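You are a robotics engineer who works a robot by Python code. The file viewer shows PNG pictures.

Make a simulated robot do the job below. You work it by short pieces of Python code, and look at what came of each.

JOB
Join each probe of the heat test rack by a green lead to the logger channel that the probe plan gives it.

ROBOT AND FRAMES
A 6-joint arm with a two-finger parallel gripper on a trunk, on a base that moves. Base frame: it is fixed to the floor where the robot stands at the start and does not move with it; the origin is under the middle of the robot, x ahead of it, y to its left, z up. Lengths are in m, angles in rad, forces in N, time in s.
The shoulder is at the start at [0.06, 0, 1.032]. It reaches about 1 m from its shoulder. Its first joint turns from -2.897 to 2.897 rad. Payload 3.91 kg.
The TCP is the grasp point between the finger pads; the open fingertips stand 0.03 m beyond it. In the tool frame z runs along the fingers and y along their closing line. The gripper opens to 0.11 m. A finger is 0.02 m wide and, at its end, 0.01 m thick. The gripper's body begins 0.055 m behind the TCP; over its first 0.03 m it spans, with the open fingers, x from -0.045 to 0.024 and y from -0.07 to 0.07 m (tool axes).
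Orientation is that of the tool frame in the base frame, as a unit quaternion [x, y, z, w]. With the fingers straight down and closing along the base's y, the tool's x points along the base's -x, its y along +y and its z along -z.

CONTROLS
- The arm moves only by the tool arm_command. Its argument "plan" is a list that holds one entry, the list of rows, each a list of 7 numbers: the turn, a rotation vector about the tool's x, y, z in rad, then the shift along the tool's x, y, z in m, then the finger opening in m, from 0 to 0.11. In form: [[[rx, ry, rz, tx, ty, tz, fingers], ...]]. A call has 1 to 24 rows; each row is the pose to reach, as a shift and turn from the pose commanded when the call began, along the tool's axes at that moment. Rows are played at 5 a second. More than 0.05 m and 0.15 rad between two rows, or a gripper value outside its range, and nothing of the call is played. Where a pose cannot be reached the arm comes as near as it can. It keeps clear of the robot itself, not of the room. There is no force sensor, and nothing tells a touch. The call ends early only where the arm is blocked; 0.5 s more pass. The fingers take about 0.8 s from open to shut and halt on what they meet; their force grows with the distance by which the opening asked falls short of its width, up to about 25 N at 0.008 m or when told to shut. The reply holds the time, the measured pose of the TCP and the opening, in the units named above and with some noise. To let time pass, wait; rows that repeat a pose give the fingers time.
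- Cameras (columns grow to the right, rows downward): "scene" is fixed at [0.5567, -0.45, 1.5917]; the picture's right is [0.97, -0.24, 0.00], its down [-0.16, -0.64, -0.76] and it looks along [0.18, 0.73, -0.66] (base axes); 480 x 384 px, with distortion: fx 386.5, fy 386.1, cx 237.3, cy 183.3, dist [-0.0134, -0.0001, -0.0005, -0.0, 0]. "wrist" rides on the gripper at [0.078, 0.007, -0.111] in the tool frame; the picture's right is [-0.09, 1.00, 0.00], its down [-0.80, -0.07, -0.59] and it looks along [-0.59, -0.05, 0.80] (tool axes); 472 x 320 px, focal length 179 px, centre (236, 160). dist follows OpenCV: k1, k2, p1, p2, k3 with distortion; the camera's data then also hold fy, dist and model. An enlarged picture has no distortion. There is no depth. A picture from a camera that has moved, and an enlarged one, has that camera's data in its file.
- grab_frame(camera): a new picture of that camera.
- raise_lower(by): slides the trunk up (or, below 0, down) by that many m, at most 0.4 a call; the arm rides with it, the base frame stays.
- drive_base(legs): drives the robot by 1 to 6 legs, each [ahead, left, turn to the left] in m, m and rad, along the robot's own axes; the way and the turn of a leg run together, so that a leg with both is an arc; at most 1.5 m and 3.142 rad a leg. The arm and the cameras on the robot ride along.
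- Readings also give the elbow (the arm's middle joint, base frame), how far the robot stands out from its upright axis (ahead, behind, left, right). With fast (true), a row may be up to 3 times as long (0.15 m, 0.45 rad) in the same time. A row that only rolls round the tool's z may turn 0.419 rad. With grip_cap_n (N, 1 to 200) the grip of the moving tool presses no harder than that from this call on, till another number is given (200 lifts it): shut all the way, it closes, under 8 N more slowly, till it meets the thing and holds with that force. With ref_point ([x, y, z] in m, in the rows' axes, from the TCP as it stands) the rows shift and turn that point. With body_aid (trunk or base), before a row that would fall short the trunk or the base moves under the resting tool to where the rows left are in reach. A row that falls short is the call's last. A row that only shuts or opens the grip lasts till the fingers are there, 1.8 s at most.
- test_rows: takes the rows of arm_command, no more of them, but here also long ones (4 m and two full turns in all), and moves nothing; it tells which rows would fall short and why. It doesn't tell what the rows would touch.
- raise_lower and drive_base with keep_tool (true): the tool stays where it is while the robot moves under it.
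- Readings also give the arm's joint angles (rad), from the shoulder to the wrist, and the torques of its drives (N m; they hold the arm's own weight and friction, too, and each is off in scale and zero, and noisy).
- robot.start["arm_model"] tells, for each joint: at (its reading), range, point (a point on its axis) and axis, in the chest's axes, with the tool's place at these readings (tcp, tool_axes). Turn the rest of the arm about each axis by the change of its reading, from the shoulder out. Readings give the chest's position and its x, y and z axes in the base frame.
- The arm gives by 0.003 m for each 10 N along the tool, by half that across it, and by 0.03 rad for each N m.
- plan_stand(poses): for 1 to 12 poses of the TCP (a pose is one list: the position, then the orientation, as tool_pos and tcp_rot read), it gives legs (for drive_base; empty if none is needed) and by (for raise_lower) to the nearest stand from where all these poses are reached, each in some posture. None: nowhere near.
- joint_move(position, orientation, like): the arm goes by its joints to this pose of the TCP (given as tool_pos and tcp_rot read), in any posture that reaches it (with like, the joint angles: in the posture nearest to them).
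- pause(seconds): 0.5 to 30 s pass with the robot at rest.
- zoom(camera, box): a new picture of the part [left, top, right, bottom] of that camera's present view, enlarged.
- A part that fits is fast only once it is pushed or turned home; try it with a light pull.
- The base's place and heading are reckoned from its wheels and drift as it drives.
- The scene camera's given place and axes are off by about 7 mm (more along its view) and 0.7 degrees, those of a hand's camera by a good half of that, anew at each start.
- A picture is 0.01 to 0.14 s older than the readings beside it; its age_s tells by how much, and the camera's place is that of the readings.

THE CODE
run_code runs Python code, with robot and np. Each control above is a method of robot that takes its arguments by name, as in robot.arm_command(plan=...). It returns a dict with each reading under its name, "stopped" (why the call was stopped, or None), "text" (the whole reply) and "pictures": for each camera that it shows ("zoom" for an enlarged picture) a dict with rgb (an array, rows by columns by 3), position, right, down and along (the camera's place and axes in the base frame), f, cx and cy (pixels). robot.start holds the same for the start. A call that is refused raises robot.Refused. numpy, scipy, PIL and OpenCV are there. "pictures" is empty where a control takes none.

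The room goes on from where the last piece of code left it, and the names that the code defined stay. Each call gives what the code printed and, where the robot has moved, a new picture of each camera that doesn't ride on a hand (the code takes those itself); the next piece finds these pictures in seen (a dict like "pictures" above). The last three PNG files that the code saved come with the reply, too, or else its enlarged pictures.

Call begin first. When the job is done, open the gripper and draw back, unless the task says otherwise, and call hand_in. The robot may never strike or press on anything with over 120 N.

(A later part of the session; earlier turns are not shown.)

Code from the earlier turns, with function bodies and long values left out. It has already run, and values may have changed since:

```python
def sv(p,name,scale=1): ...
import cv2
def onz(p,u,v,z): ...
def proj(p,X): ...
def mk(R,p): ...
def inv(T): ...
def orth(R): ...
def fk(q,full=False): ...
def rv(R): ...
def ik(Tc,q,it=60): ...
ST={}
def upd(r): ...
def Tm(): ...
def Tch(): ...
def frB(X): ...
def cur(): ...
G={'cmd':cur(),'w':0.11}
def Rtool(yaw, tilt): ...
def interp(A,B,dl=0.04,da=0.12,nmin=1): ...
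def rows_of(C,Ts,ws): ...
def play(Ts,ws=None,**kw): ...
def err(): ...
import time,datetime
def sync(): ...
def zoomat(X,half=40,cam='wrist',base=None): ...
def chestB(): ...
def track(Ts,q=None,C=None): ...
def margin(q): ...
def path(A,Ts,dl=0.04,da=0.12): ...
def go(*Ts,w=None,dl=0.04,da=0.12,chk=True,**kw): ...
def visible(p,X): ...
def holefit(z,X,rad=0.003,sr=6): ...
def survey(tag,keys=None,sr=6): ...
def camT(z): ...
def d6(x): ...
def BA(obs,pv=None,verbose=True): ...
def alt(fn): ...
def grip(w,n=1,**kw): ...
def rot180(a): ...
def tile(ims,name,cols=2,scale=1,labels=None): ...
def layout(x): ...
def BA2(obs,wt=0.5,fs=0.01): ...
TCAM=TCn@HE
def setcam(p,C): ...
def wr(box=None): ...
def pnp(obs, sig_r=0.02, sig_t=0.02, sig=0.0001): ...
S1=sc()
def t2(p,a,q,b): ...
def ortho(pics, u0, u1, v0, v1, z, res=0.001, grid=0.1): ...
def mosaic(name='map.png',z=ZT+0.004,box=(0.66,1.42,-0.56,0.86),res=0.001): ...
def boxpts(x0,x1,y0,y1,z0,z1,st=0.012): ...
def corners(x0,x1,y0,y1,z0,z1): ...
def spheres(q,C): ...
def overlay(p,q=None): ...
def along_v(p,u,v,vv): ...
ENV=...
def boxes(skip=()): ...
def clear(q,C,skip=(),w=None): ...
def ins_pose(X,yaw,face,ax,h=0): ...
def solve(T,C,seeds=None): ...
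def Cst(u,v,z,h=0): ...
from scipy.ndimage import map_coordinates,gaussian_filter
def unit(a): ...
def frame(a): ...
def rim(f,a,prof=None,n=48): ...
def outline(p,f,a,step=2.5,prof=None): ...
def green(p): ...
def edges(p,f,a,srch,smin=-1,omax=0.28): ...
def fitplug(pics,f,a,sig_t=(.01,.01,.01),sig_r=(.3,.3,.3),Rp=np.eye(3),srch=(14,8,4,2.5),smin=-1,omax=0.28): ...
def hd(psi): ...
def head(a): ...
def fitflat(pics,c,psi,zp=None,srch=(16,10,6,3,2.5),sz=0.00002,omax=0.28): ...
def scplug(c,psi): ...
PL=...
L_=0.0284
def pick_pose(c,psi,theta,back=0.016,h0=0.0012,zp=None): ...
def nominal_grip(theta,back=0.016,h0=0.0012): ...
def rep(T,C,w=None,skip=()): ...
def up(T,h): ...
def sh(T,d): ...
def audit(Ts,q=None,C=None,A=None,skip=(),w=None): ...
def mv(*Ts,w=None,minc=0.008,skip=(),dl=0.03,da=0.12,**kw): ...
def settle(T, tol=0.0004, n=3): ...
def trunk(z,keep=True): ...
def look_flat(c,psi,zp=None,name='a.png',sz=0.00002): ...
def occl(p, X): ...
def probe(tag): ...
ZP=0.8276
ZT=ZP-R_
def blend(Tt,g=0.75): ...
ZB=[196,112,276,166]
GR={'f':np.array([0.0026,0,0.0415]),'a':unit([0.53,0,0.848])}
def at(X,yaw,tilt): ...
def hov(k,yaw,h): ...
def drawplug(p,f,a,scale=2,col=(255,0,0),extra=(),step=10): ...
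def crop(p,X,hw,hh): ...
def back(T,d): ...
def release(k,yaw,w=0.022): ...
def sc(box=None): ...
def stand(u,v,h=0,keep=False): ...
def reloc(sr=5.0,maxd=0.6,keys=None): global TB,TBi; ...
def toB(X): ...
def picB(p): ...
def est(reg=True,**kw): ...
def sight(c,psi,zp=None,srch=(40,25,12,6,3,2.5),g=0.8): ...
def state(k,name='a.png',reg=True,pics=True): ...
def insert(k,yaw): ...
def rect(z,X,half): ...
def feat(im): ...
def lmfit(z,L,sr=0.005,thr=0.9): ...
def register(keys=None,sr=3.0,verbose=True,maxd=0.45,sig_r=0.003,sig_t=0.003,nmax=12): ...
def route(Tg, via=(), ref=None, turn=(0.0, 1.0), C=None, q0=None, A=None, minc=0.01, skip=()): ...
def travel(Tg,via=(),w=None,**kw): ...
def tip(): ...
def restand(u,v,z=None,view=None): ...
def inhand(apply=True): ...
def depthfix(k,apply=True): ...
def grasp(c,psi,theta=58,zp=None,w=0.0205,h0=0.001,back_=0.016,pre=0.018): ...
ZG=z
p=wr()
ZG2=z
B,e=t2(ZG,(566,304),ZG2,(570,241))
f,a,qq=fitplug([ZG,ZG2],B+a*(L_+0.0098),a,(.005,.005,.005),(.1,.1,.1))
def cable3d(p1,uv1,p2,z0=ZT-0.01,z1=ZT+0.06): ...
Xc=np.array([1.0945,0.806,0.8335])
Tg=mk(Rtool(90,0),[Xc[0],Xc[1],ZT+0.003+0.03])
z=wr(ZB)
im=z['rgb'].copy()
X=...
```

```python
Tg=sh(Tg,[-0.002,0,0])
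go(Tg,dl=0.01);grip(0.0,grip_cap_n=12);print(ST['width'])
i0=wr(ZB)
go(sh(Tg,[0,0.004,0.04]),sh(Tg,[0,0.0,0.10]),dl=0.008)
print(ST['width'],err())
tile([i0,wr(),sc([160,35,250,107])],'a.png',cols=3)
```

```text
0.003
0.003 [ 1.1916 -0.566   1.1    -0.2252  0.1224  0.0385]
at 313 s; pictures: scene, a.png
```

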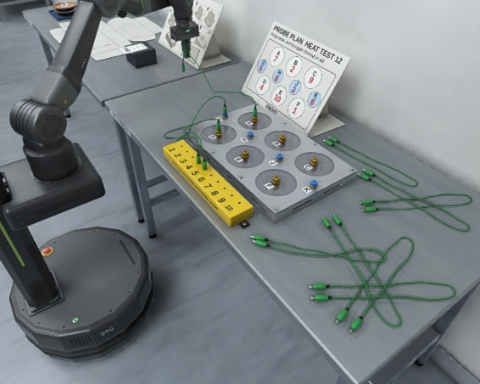

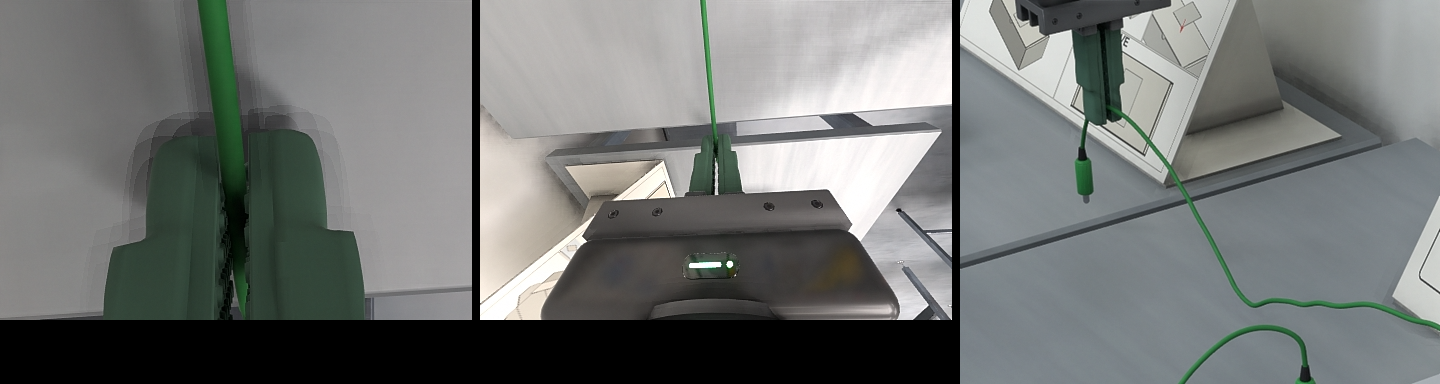

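```python
def tipT(X,yaw,tilt=0):
    R=Rtool(yaw,tilt);return mk(R,np.array(X,float)-R@[0,0,0.03])
mv(tipT([1.0,0.76,0.924],105),tipT([0.885,0.70,0.924],119),dl=0.015)
upd(robot.pause(seconds=1.0));i0=sc([110,50,270,178])
mv(tipT([0.885,0.70,0.885],119),tipT([0.905,0.665,0.85],119),tipT([0.915,0.645,ZT+0.004],119),dl=0.008)
upd(robot.pause(seconds=1.0))
tile([i0,sc([110,50,270,178])],'a.png',scale=1.6);sv(wr(),'b.png',1.5)
```

```text
at 324 s; pictures: scene, a.png, b.png
```

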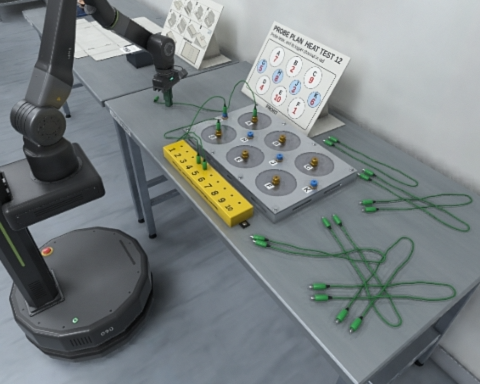

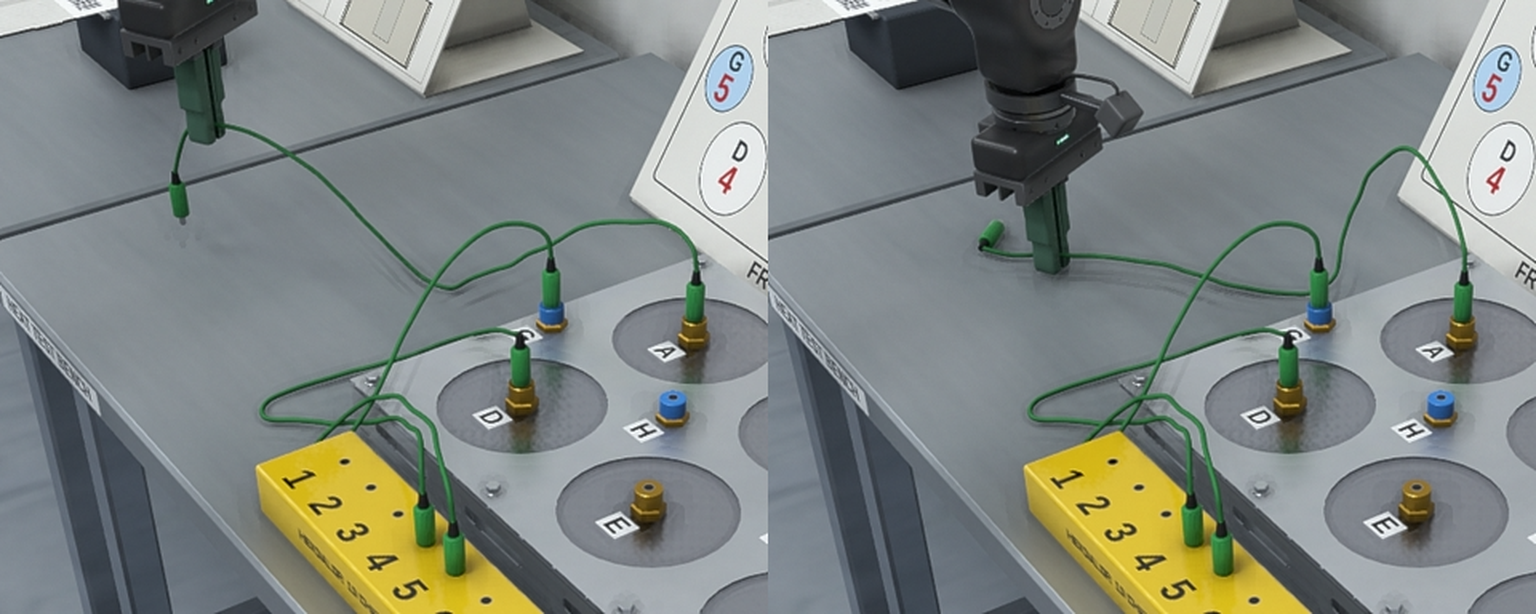

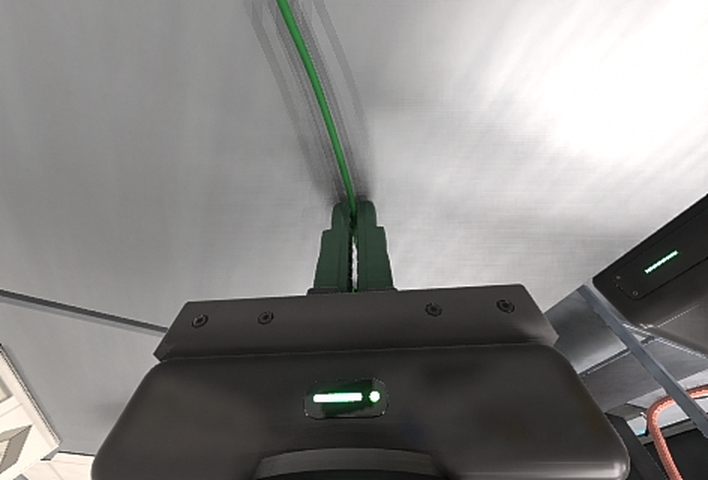

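```python
grip(0.007);upd(robot.pause(seconds=1.5));i0=sc([110,50,270,178])
grip(0.02);upd(robot.pause(seconds=1.5));i1=sc([110,50,270,178])
go(up(G['cmd'],0.08),dl=0.02,grip_cap_n=200);upd(robot.pause(seconds=1.0))
tile([i0,i1,sc([110,50,270,178])],'a.png',cols=3)
```

```text
at 331 s; pictures: scene, a.png
```

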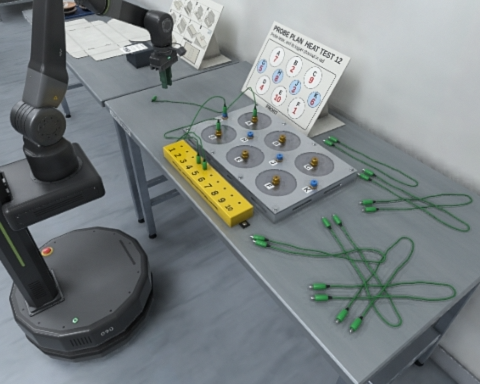

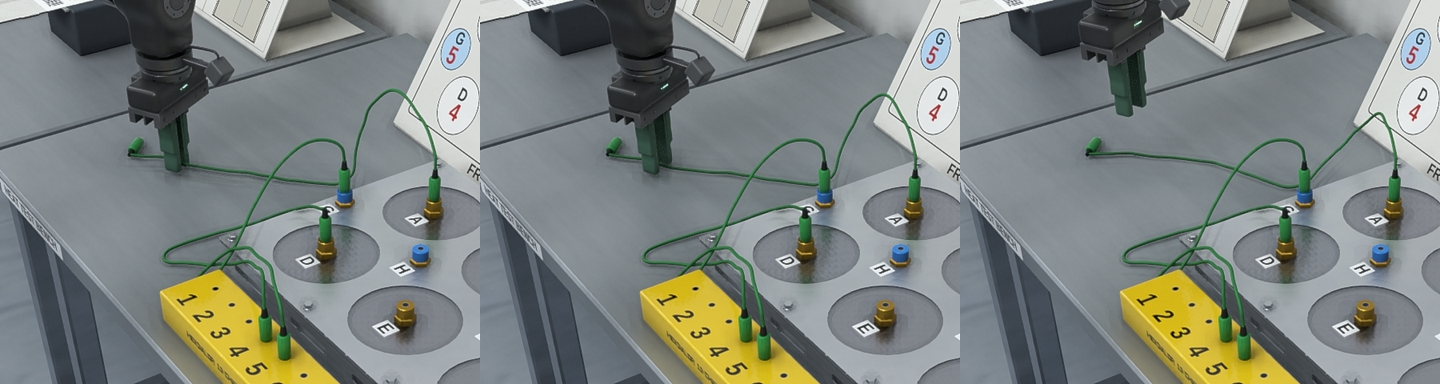

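```python
def findplug(c,srch=(10,6,4,2.5),psis=range(0,360,20),z=None):
    z=z or zoomat(np.array([c[0],c[1],ZP]),cam='scene',base=S1);out=[]
    for psi in psis:
        try:
            c2,p2,qq=fitflat([z],c,psi,srch=srch)
        except Exception as e: continue
        if qq[0]==0:continue
        b=proj(z,c2-0.018*hd(p2))[0];t=proj(z,c2+0.020*hd(p2))[0];g=z['rgb'].max(2)
        out.append((qq[0][0]/(0.5+qq[1]),c2,p2,qq,int(g[int(b[1]),int(b[0])]),int(g[int(t[1]),int(t[0])])))
    out.sort(key=lambda o:-o[0]-(20 if o[4]<o[5] else 0));o=out[0];print('found',o[1],round(o[2],1),o[3:]);return o[1],o[2],z
def quality(T,C,skip=()):
    Q=solve(T,C)
    if not Q:return -1,None
    best=(-1,None)
    for q in Q:
        s=min(q[5]-0.15,margin(q)*2,(q[3]-0.25),0.6)
        if s>best[0] and clear(q,C,skip)[0]>0.012:best=(s,q)
    return best
def best_stand(Ts,us=(0.26,0.32,0.38,0.44,0.49),vs=None,zs=(0.86,0.94,1.03,1.12),top=4):
    C0=chestB()[:3,3];out=[]
    for u in us:
      for v in(vs if vs is not None else np.arange(-0.5,0.61,0.1)):
        if u>0.42 and(v>0.5 or v<-0.15):continue
        for z in zs:
            C=Cst(u,v,z);ok=True
            for T in Ts:
                W=T[:3,3]-0.205*T[:3,2]
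                if np.linalg.norm(W-[u+0.06,v,z])>0.795:ok=False
            if not ok:continue
            s=9
            for T in Ts:
                s=min(s,quality(T,C)[0])
                if s<=0:break
            if s>0:out.append((round(s-0.1*np.hypot(u-C0[0],v-C0[1]),3),round(u,2),round(float(v),2),z))
    out.sort(reverse=True);print(out[:top]);return out
s=sc([110,50,270,178]);c=onz(s,1093-960,145,ZP)
c,psi,z=findplug(c);sv({'rgb':drawplug(z,c+0.015*hd(psi),hd(psi))},'a.png')
t=time.time();Tp=pick_pose(c,psi,58);bs=best_stand([Tp,up(Tp,0.1),hov('7',0,0)],vs=np.arange(0.1,0.61,0.1));print(time.time()-t)
```

```text
found [0.8879 0.7285 0.8276] 45.0 (([35], 0.28), 28, 120)
[(np.float64(0.568), 0.38, 0.6, 1.03), (np.float64(0.541), 0.49, 0.5, 1.03), (np.float64(0.528), 0.38, 0.6, 1.12), (np.float64(0.528), 0.32, 0.6, 1.03)]
17.74616312980652
at 331 s; pictures: a.png
```

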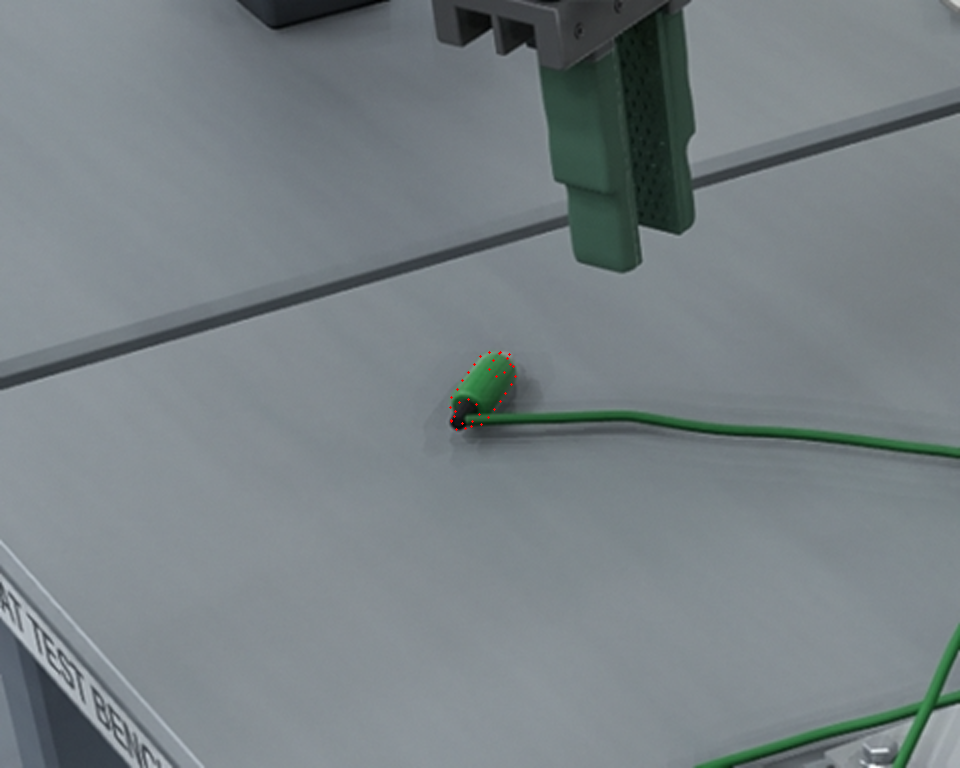

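```python
print(rep(Tp,Cst(0.38,0.55,1.03)),rep(hov('7',0,0),Cst(0.38,0.55,0.95)))
mv(up(G['cmd'],0.08));trunk(1.03)
travel(up(Tp,0.12),w=0.021)
mv(up(Tp,0.035))
c,psi,im=sight(c,psi)
tile([im,wr(),sc([90,50,250,178])],'a.png',cols=3)
```

```text
[([-0.01, 0.92, 1.95, 2.21, 0.83, 0.26], (0.0237, 'table', 'hand'))] [([0.97, 0.65, 1.43, 0.63, 0.83, -1.35], (0.0559, 'plug5', 'hand'))]
route (0.1323, 'table', 'hand') j6 0.62 q [-0.07  0.54  1.94  1.88  0.62  0.77]
plug [0.8887 0.7263 0.8276] 43.5 ([149], 0.3) shift [ 0.8 -2.2 -0. ]
at 346 s; pictures: scene, a.png
```

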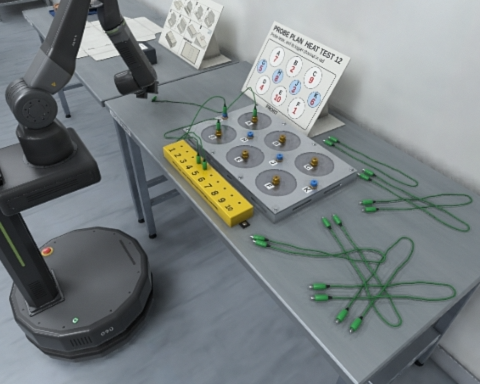

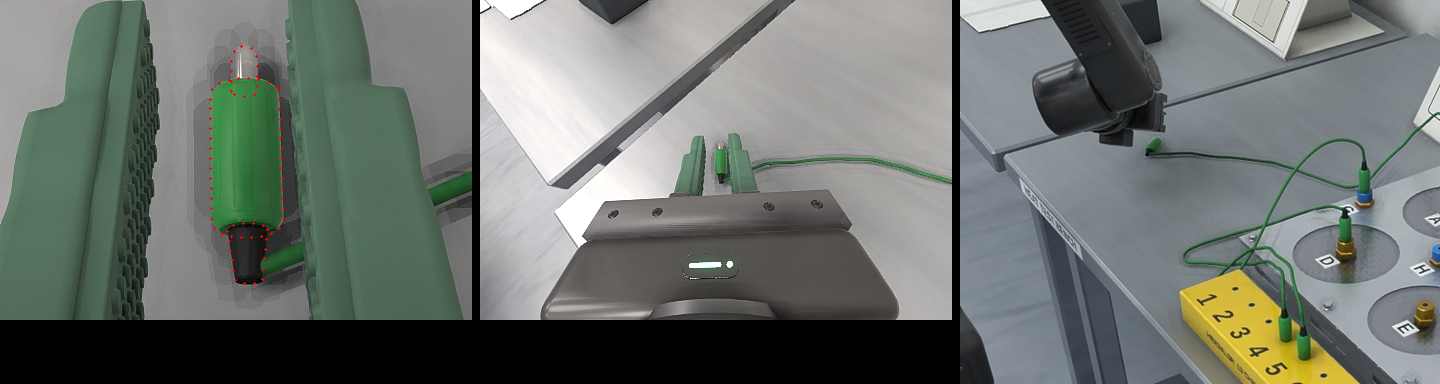

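```python
ims=grasp(c,psi)
mv(up(G['cmd'],0.04),dl=0.012);inhand()
travel(at([1.0,0.45,1.30],-10,32),via=[(0.93,0.66,1.0),(0.97,0.58,1.16)],ref=GR['f'],turn=(0.1,0.9))
i0=sc([130,0,330,160])
mv(at([0.97,0.25,1.30],-10,32),dl=0.02)
tile([i0,sc([150,0,350,160])],'a.png',scale=1.6);tile(ims,'b.png')
```

```text
byz [0.0033 0.0005 0.0401] ([164], 0.35) byscale [0.0023 0.0005 0.042 ] ([168], 0.18) dz -1.84 a [ 0.5289 -0.0017  0.8487] off [ 0.6 -0.1 -1.3]
width 0.0122
GR {'f': array([ 0.0025, -0.0003,  0.0415]), 'a': array([0.5289, 0.    , 0.8487])}
 inhand rim shift mm 0.15 (27)
route (0.0873, 'table', 'hand') j6 0.71 q [ 0.03  0.29  1.01 -0.08  1.28  0.15]
at 362 s; pictures: scene, a.png, b.png
```

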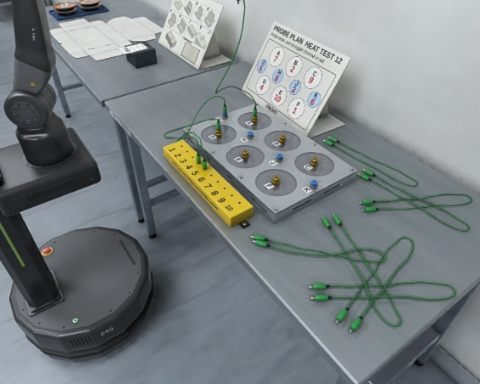

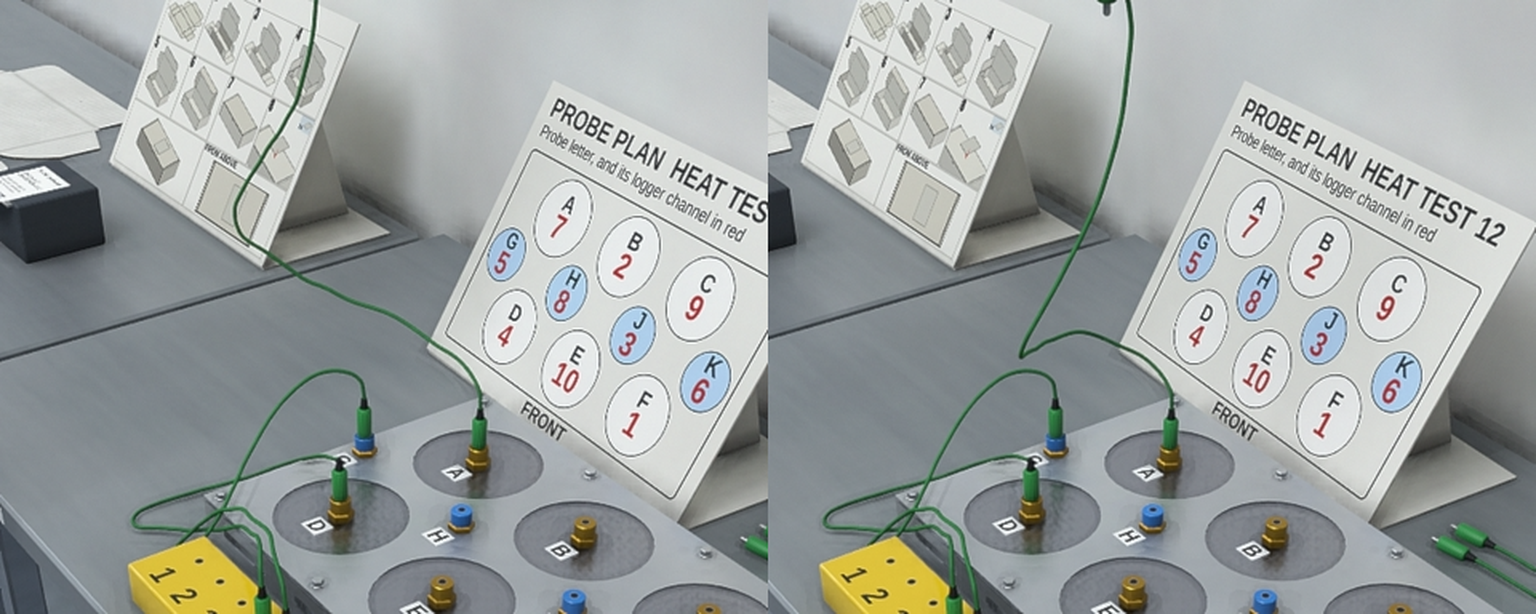

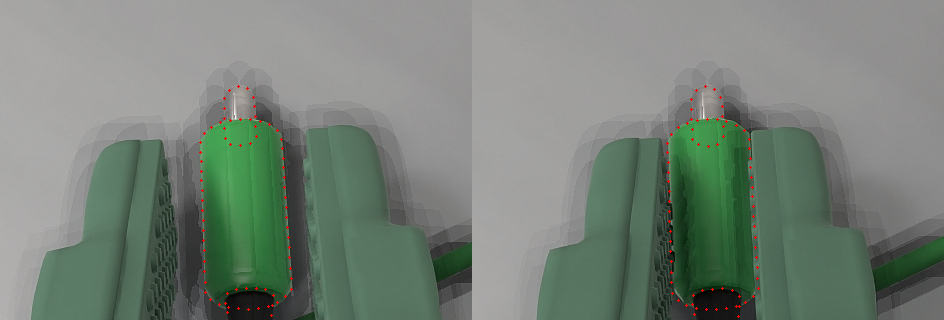

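```python
travel(hov('7',0,0.07),via=[(0.86,0.21,1.22),(0.81,0.15,1.08)],ref=GR['f'])
mv(hov('7',0,0.022),dl=0.015)
inhand();depthfix('7',False)
Tt,i,d=state('7',None)
tile([sc([130,60,290,188]),wr()],'b.png',cols=2,scale=1.5);tile(i,'a.png',scale=0.8)
```

```text
route (0.1164, 'plug5', 'hand') j6 0.81 q [ 0.97  0.66  1.44  0.65  0.81 -1.37]
 inhand rim shift mm -0.06 (27)
 depthfix px [2.7 2.4 2.1 1.4 1.3 1.3 1.7] gain 1.65 -> 1.05 mm
 face-hole [-5.31  1.21 18.71] cmd z 22.1 axis [0.001 0.002] w 0.0121 tq [-21.15  -4.05] reg d7,d6,d8,d5,d9,7,d4,6,8,d10,9,d3 0.02
at 367 s; pictures: scene, b.png, a.png
```

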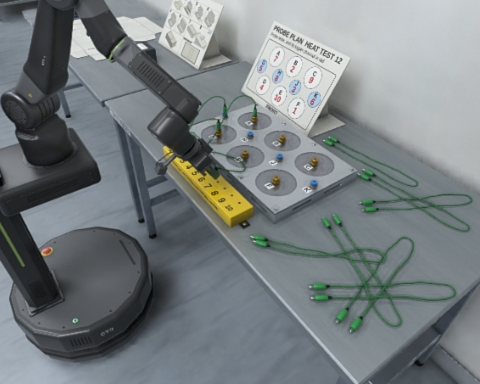

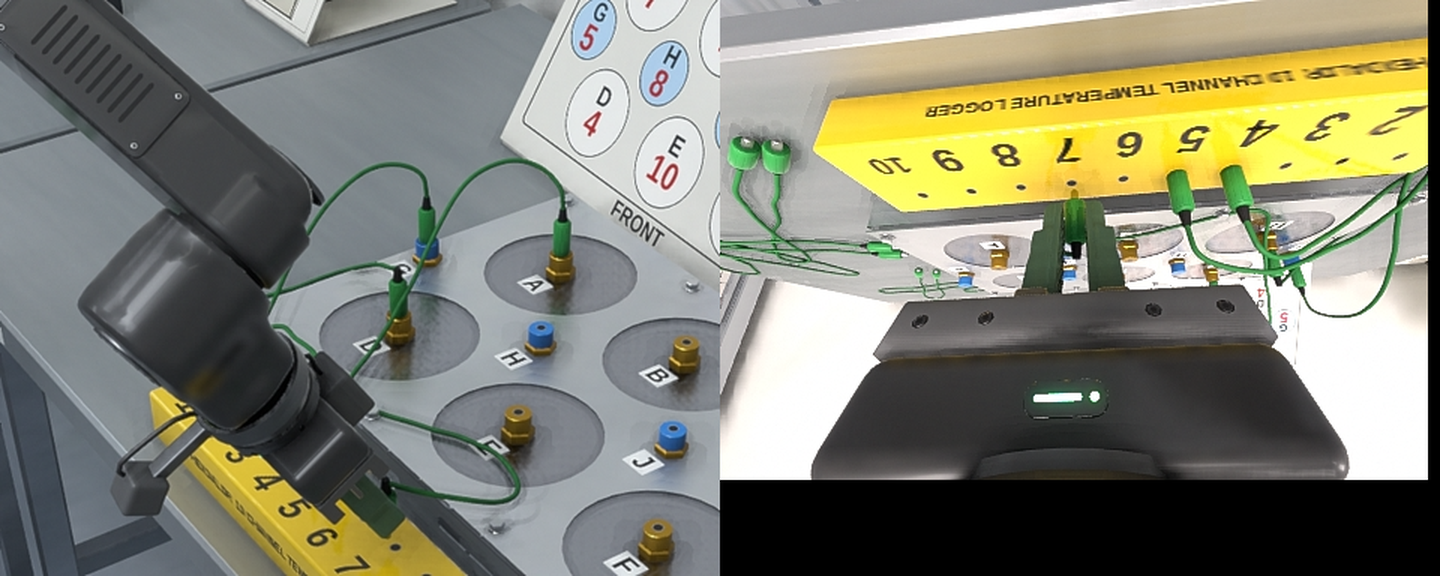

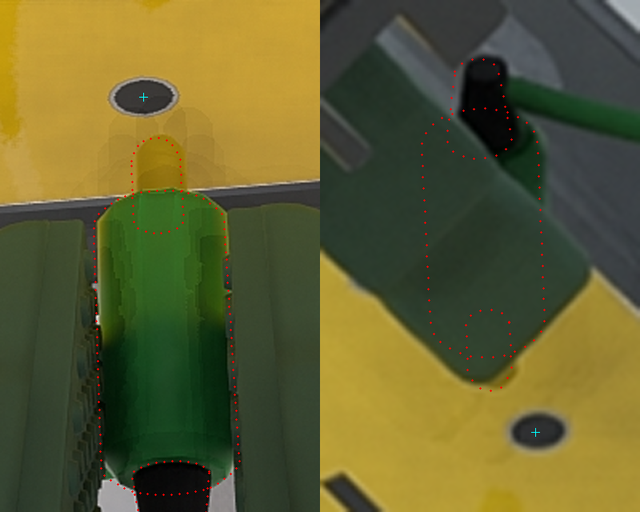

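```python
def deeper(mm): GR['f']=GR['f']+0.001*mm*unit(GR['f']-TCAM[:3,3])*[1,0,1]
deeper(0.5)
def leave(k,yaw,w=0.021):
    release(k,yaw,w);mv(sh(G['cmd'],np.r_[-0.03*hd(yaw)[:2],0.03]),dl=0.02)
d=insert('7',0)
if abs(d[2])<0.8:
    leave('7',0);w0=wr()
    mv(mk(Rtool(0,15),[0.74,0.15,1.10]),mk(Rtool(0,0),[0.84,0.22,1.2]))
    tile([w0,sc([130,60,290,188])],'b.png',scale=1.5);sv(wr(),'c.png',2)
```

```text
inhand rim shift mm 0.01 (27)
 face-hole [-4.88  1.21 18.45] cmd z 21.8 axis [0.001 0.002] w 0.0121 tq [-21.15  -4.05] reg d7,d6,d8,d5,d9,7,d4,6,8,d10,9,d3 0.02
 face-hole [-1.15  0.68 13.38] cmd z 13.0 axis [0.001 0.002] w 0.0121 tq [-21.29  -4.26] reg d7,d6,d8,d5,d9,7,6,d4,8,d10,9,d3 0.02
 face-hole [-0.19  0.73 13.91] cmd z 13.0 axis [0.001 0.002] w 0.0121 tq [-20.58  -4.66] reg d7,d6,d8,d5,d9,7,6,d4,8,d10,9,d3 0.02
 face-hole [-0.26 -0.48  6.86] cmd z 4.5 axis [ 0.004 -0.001] w 0.0121 tq [-18.59  -3.08] reg d7,d6,d8,d5,d9,6,d4,8,d10,9,d3,10 0.02
 inhand rim shift mm 0.01 (27)
 face-hole [-0.27 -0.38  0.14] cmd z -5.5 axis [ 0.01  -0.006] w 0.0121 tq [-12.83   0.65] reg d7,d6,d8,d5,d9,6,d4,8,d10,9,d3,10 0.02
 face-hole [-0.21 -0.37  0.17] cmd z 0.8 axis [-0.001 -0.003] w 0.0121 tq [-23.04  -3.72] reg d7,d6,d8,d5,d9,6,d4,8,d10,9,d3,10 0.02
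 face-hole [-0.24 -0.36  0.15] cmd z -5.0 axis [ 0.007 -0.006] w 0.0121 tq [-13.87  -0.29] reg d7,d6,d8,d5,d9,6,d4,8,d10,9,d3,10 0.02
 inhand rim shift mm -0.00 (27)
at 378 s; pictures: scene, a.png, b.png, c.png
```

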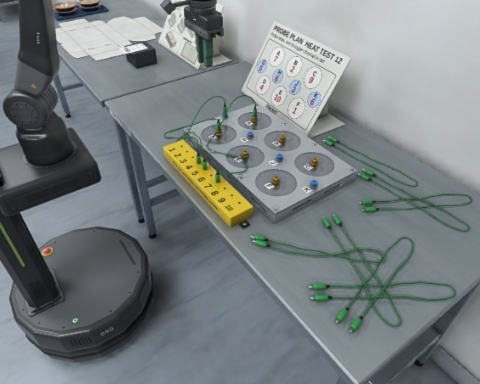

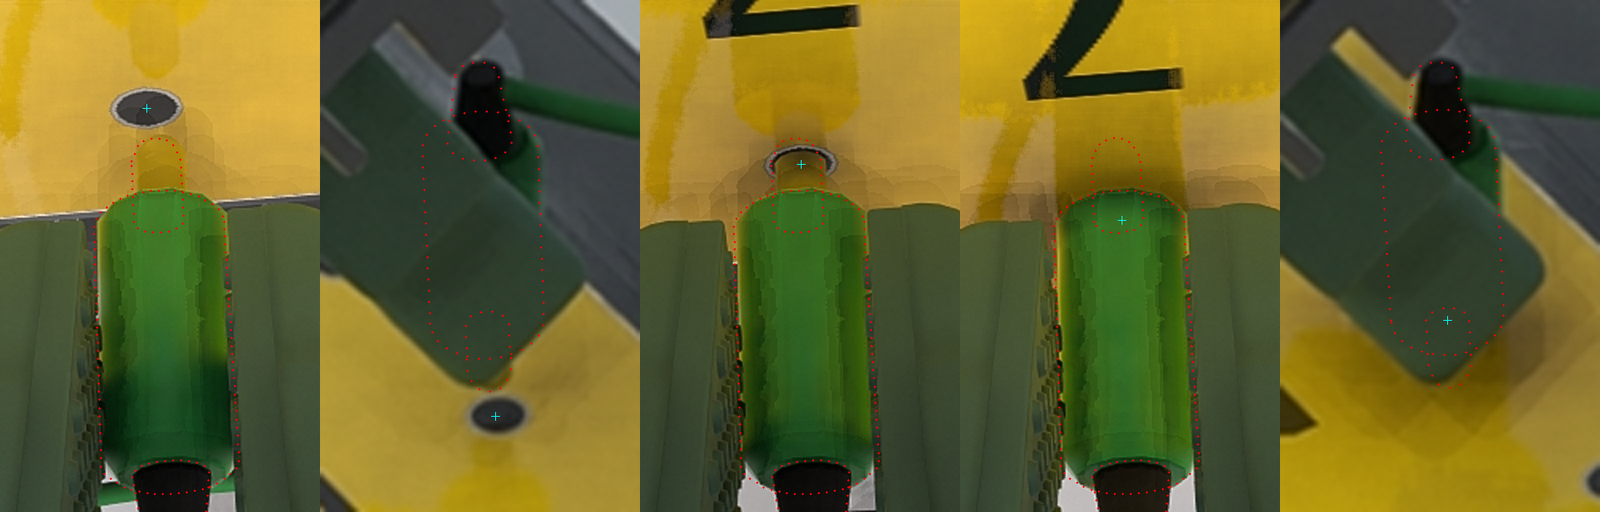

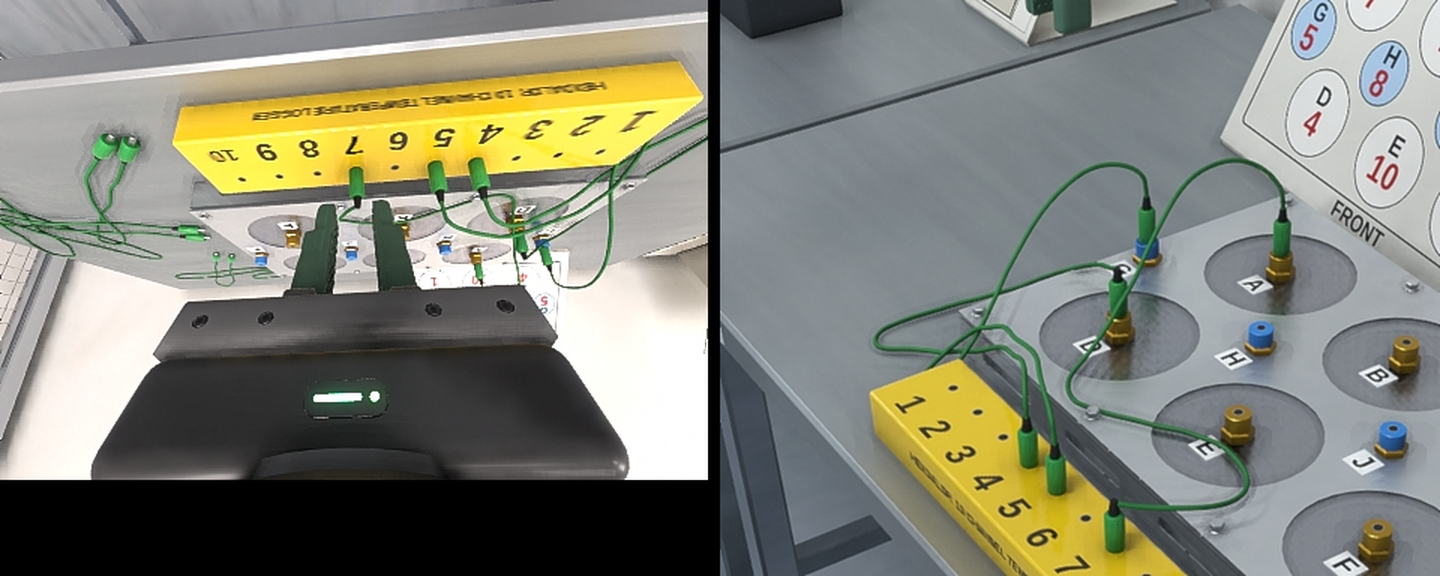

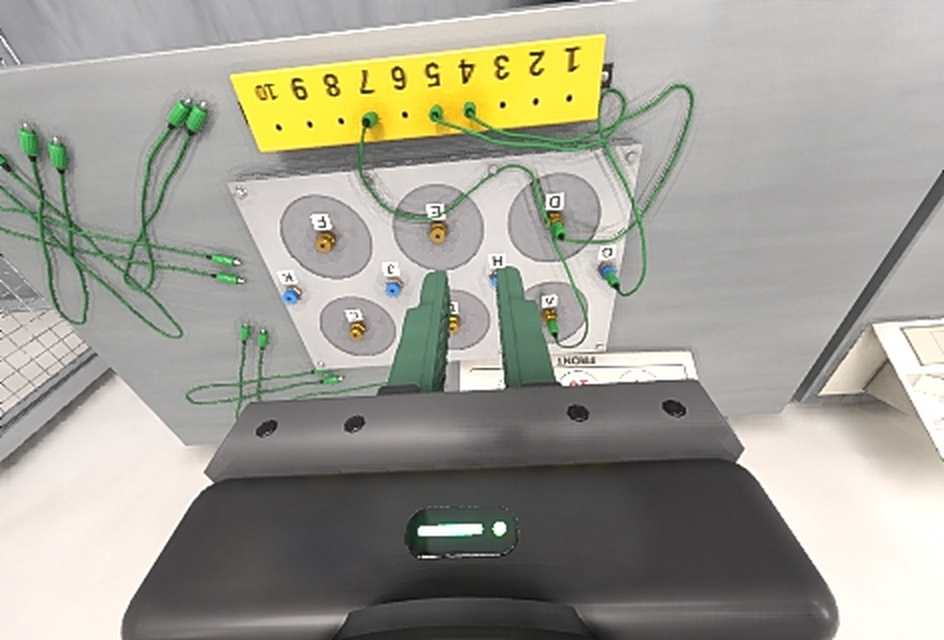

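```python
for k in('R1a','R1b','R2a','R2b','R3a','R3b'):
    c,psi,qq,z=scplug(*PL[k]);PL[k]=(c,psi);print(k,c,round(psi,1),qq)
Tp=pick_pose(*PL['R2b'],58)
for st in[(0.49,-0.12,0.90),(0.49,-0.12,1.0),(0.52,-0.12,0.95),(0.52,-0.12,1.03)]:
    C=Cst(*st);print(st)
    for k in('R2b','R2a','R3a','R1a'):print('  pick',k,rep(pick_pose(*PL[k],58),C))
    for k,yaw in[('J',0),('J',-30),('J',-50),('F',-40),('3',0)]:print('  ',k,yaw,rep(hov(k,yaw,0),C))
sv(sc([300,120,480,264]),'a.png',2)
```

```text
R1a [1.2459 0.103  0.8276] 98.8 ([55], 0.43)
R1b [1.2745 0.1078 0.8276] 98.7 ([55], 0.35)
R2a [ 1.2054 -0.0908  0.8276] 104.2 ([66], 0.4)
R2b [ 1.2342 -0.0842  0.8276] 99.8 ([65], 0.39)
R3a [ 1.1249 -0.1722  0.8276] 153.7 ([66], 0.37)
R3b [ 1.1091 -0.197   0.8276] 151.1 ([68], 0.27)
(0.49, -0.12, 0.9)
  pick R2b [([0.16, 1.22, 0.45, 0.96, 1.8, 1.3], (0.0237, 'table', 'hand'))]
  pick R2a [([0.17, 1.19, 0.53, 0.93, 1.84, 1.22], (0.0237, 'table', 'hand'))]
  pick R3a []
  pick R1a [([-0.09, 1.2, 0.5, 1.01, 1.56, 1.43], (0.0125, 'rack', 'hand'))]
   J 0 [([-0.69, 0.39, 1.84, -0.67, 0.57, 1.2], (0.0674, 'plug7', 'hand'))]
   J -30 [([-0.78, 0.49, 1.7, -0.69, 0.92, 1.72], (0.0728, 'postE', 'hand'))]
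   J -50 [([-0.79, 0.57, 1.55, -0.61, 1.16, 1.95], (0.0735, 'postE', 'hand'))]
   F -40 [([-0.78, 0.32, 1.94, -0.7, 0.96, 1.91], (0.0493, 'plug7', 'hand'))]
   3 0 [([-1.38, 0.42, 1.88, -0.74, 0.88, 1.87], (0.0578, 'plug4', 'hand'))]
(0.49, -0.12, 1.0)
  pick R2b [([0.16, 1.36, 0.46, 0.94, 1.71, 1.19], (0.0237, 'table', 'hand'))]
  pick R2a [([0.17, 1.32, 0.54, 0.91, 1.75, 1.1], (0.0237, 'table', 'hand'))]
  pick R3a []
  pick R1a [([-0.09, 1.33, 0.5, 1.01, 1.49, 1.31], (0.0125, 'rack', 'hand'))]
   J 0 [([-0.61, 0.58, 1.99, -1.28, 0.32, 1.8], (0.0674, 'plug7', 'hand'))]
   J -30 [([-0.75, 0.66, 1.81, -0.89, 0.71, 1.98], (0.0728, 'postE', 'hand'))]
   J -50 [([-0.78, 0.72, 1.65, -0.7, 0.95, 2.13], (0.0735, 'postE', 'hand'))]
   F -40 [([-0.75, 0.53, 2.07, -0.94, 0.71, 2.23], (0.0493, 'plug7', 'hand'))]
   3 0 [([-1.34, 0.62, 1.99, -1.0, 0.66, 2.2], (0.0578, 'plug4', 'hand'))]
(0.52, -0.12, 0.95)
  pick R2b [([0.17, 1.21, 0.63, 0.94, 1.7, 1.16], (0.0237, 'table', 'hand'))]
  pick R2a [([0.18, 1.18, 0.7, 0.9, 1.74, 1.08], (0.0237, 'table', 'hand'))]
  pick R3a []
  pick R1a [([-0.09, 1.19, 0.67, 1.02, 1.47, 1.3], (0.0125, 'rack', 'hand'))]
   J 0 [([-0.71, 0.43, 2.0, -0.95, 0.44, 1.53], (0.0674, 'plug7', 'hand'))]
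   J -30 [([-0.81, 0.53, 1.83, -0.79, 0.81, 1.9], (0.0728, 'postE', 'hand'))]
   J -50 [([-0.83, 0.6, 1.68, -0.65, 1.05, 2.09], (0.0735, 'postE', 'hand'))]
   F -40 [([-0.83, 0.37, 2.07, -0.79, 0.84, 2.11], (0.0493, 'plug7', 'hand'))]
   3 0 [([-1.44, 0.5, 1.96, -0.83, 0.79, 2.07], (0.0578, 'plug4', 'hand'))]
(0.52, -0.12, 1.03)
  pick R2b [([0.17, 1.33, 0.61, 0.93, 1.64, 1.08], (0.0237, 'table', 'hand'))]
  pick R2a [([0.17, 1.31, 0.68, 0.89, 1.68, 1.0], (0.0237, 'table', 'hand'))]
  pick R3a []
  pick R1a [([-0.09, 1.31, 0.64, 1.03, 1.42, 1.21], (0.0125, 'rack', 'hand'))]
   J 0 [([-0.58, 0.62, 2.09, -1.71, 0.3, 2.23], (0.0674, 'plug7', 'hand'))]
   J -30 [([-0.79, 0.69, 1.91, -1.0, 0.65, 2.16], (0.0728, 'postE', 'hand'))]
   J -50 [([-0.82, 0.75, 1.75, -0.75, 0.88, 2.25], (0.0735, 'postE', 'hand'))]
   F -40 [([-0.79, 0.58, 2.16, -1.06, 0.65, 2.44], (0.0493, 'plug7', 'hand'))]
   3 0 [([-1.41, 0.68, 2.04, -1.09, 0.63, 2.37], (0.0578, 'plug4', 'hand'))]
at 378 s; pictures: a.png
```

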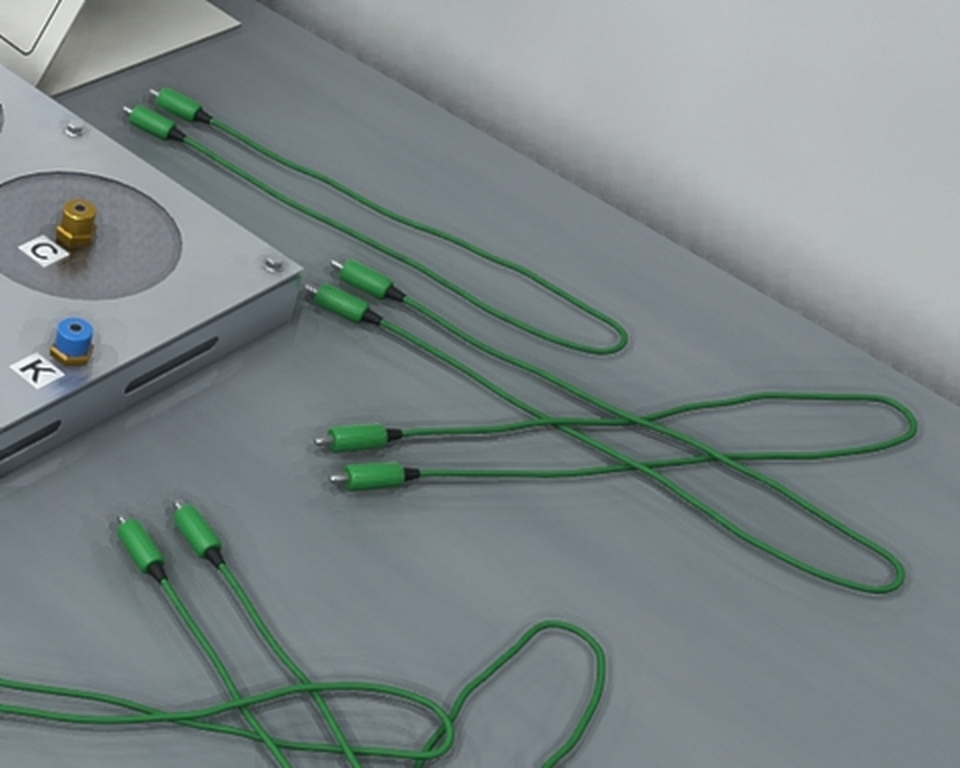

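```python
travel(mk(Rtool(0,0),[0.78,0.68,1.16]),w=0.11)
stand(0.38,-0.12);reloc(sr=5.0)
stand(0.50,-0.12);trunk(0.95);reloc(sr=4.0);print(chestB()[:3,3])
c,psi=PL['R2b'];Tp=pick_pose(c,psi,58)
travel(up(Tp,0.12),via=[(1.1,-0.08,1.05)],w=0.021)
mv(up(Tp,0.035))
c,psi,im=sight(c,psi)
tile([im,wr()],'a.png',scale=1.5)
```

```text
route (0.2804, 'table', 'arm15') j6 1.43 q [-0.55  0.14  1.57 -0.    1.43  0.55]
chest [ 0.3778 -0.0907  1.0317]
reg d9,d8,d10,d7,9,8,10,d6,6,d5,d4,F 0.02 true-read [ -1.1015 -10.2863   1.6202] [-0.0074  0.1026  0.4429]
chest [ 0.4954 -0.122   1.0322]
reg 10,9,F,8,lF,6,E,K,J,lK,lJ,C 0.02 true-read [0.4128 0.0191 0.5664] [-0.0011 -0.0073  0.198 ]
[ 0.4994 -0.1222  0.9524]
route (0.1059, 'wall', 'hand') j6 1.66 q [0.15 1.12 0.46 0.98 1.85 1.38]
plug [ 1.2343 -0.0848  0.8276] 100.0 ([152], 0.35) shift [ 0.1 -0.5 -0. ]
at 394 s; pictures: scene, a.png
```

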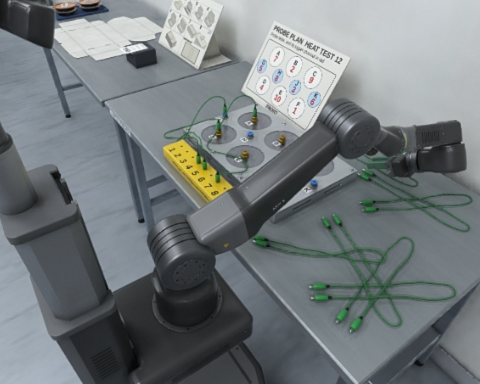

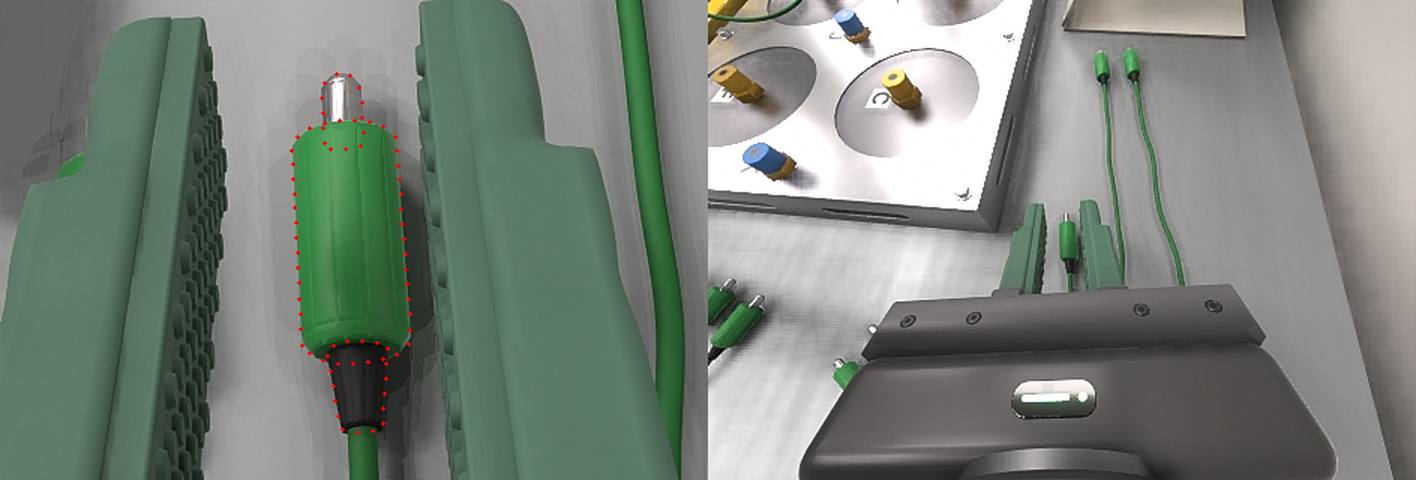

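```python
def pick(c,psi,theta=58,zp=None,lift=0.04,**kw):
    ims=grasp(c,psi,theta,zp,**kw)
    mv(up(G['cmd'],lift),dl=0.012);inhand();return ims
def arrive(k,yaw,via,turn=(0.1,0.9),h=0.07):
    travel(hov(k,yaw,h),via=via,ref=GR['f'],turn=turn)
    mv(hov(k,yaw,0.022),dl=0.015)
    inhand();depthfix(k,False)
    Tt,i,d=state(k,None);tile(i,'a.png',scale=0.8)
ims=pick(c,psi)
arrive('J',-30,[(1.20,-0.085,0.92),(1.10,-0.04,0.95)])
tile([ims[1],wr()],'b.png');sv(sc([260,110,480,286]),'c.png',2)
```

```text
byz [0.0039 0.0004 0.0406] ([174], 0.38) byscale [0.0029 0.0003 0.0425] ([176], 0.18) dz -1.82 a [0.5275 0.0015 0.8496] off [ 0.1  1.2 -1. ]
width 0.0126
GR {'f': array([ 0.0032, -0.0003,  0.042 ]), 'a': array([0.5275, 0.    , 0.8496])}
 inhand rim shift mm -0.03 (27)
route (0.079, 'table', 'hand') j6 0.95 q [-0.81  0.45  1.68 -0.67  0.97  1.7 ]
 inhand rim shift mm -0.14 (27)
 depthfix px [-0.9 -0.9 -1.  -1.  -1.1 -1.1 -0.9] gain 1.74 -> -0.56 mm
 face-hole [-0.38 -1.17 22.48] cmd z 22.1 axis [-0.004 -0.005] w 0.0126 tq [-16.42  -4.71] reg lJ,J,F,lF,lB,B,lK,K 0.01
at 405 s; pictures: scene, a.png, b.png, c.png
```

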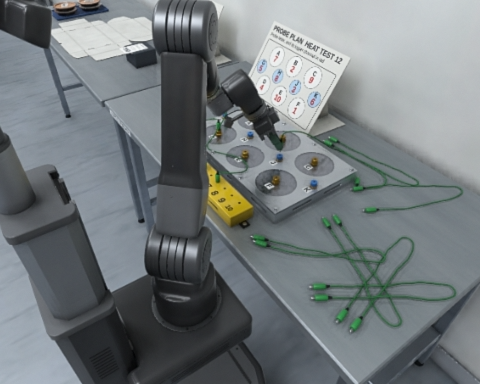

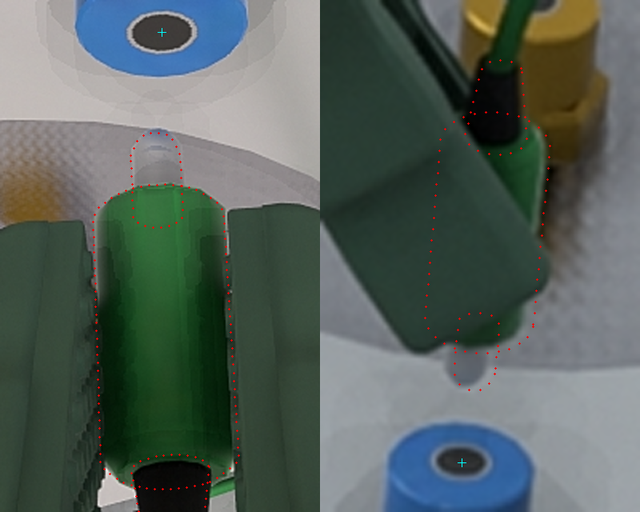

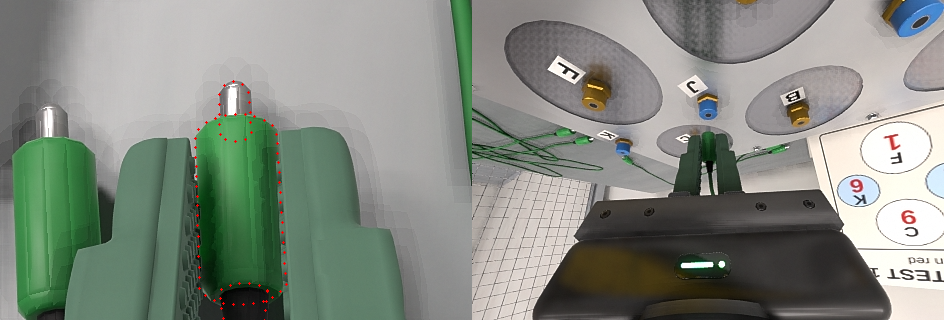

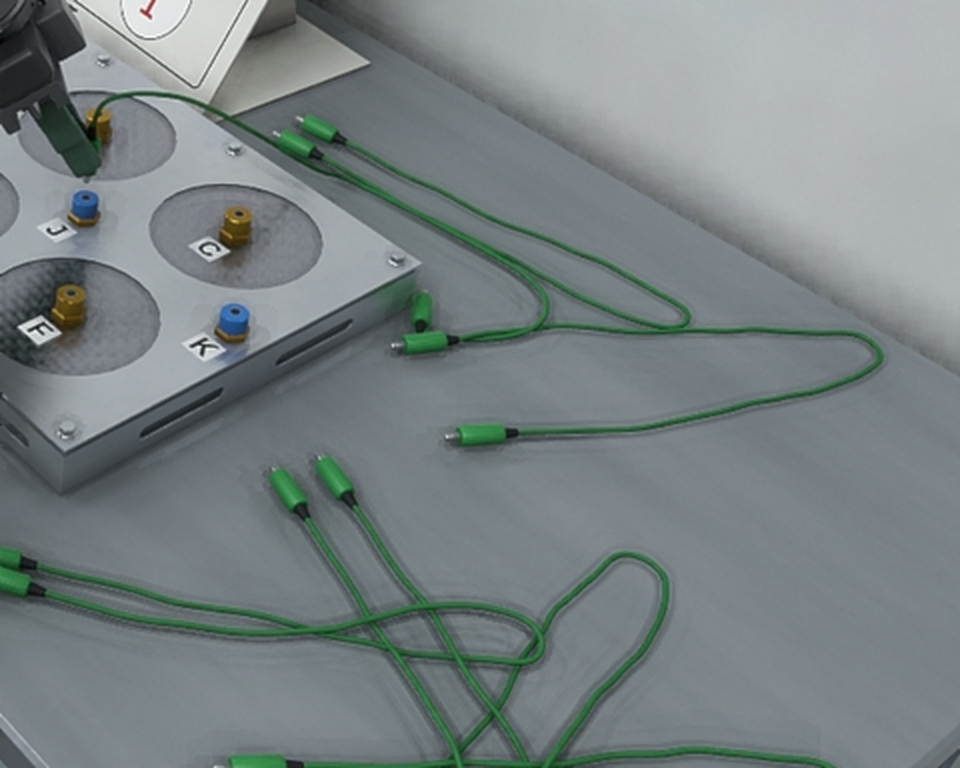

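```python
deeper(-0.8)
d=insert('J',-30)
if abs(d[2])<0.8:
    leave('J',-30)
    mv(up(G['cmd'],0.12))
    travel(mk(Rtool(-20,0),[1.10,-0.15,1.03]),via=[(1.0,0.0,1.06)],w=0.11)
    PW=wr();sv(PW,'b.png',2);sv(zoomat(np.array([1.17,-0.13,ZP]),half=60,base=PW),'c.png',2)
```

```text
inhand rim shift mm 0.00 (27)
 face-hole [-0.98 -0.81 22.87] cmd z 22.5 axis [-0.004 -0.005] w 0.0126 tq [-16.42  -4.71] reg lJ,J,F,lF,lB,B,lK,K 0.01
 face-hole [ 0.72  1.48 12.12] cmd z 13.0 axis [0. 0.] w 0.0126 tq [-16.5   -4.18] reg lJ,J,F,lF,lB,B,lK,K 0.03
 face-hole [-0.12  0.58 13.51] cmd z 13.0 axis [-0.     0.002] w 0.0126 tq [-16.59  -4.86] reg lJ,J,F,lF,lB,B,lK,K 0.01
 face-hole [-0.01 -0.33  6.73] cmd z 4.5 axis [0.002 0.001] w 0.0126 tq [-13.57  -2.88] reg lJ,F,lF,lB,B,lK,K 0.02
 inhand rim shift mm -0.10 (27)
 face-hole [-0.04 -0.25 -0.14] cmd z -5.5 axis [ 0.007 -0.004] w 0.0126 tq [-10.01  -1.34] reg E,lJ,F,lF,lB,B,lK,K 0.02
 face-hole [-0.03 -0.28 -0.11] cmd z 0.8 axis [0. 0.] w 0.0126 tq [-17.25  -4.5 ] reg E,lJ,F,lF,lB,B,lK,K 0.02
 face-hole [-0.03 -0.25 -0.14] cmd z -5.0 axis [ 0.007 -0.004] w 0.0126 tq [-9.15 -1.19] reg E,lJ,F,lF,lB,B,lK,K 0.02
 inhand rim shift mm -0.15 (27)
route (0.1384, 'table', 'arm15') j6 1.31 q [-0.08  0.57  1.15  0.    1.42  0.42]
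at 418 s; pictures: scene, a.png, b.png, c.png
```

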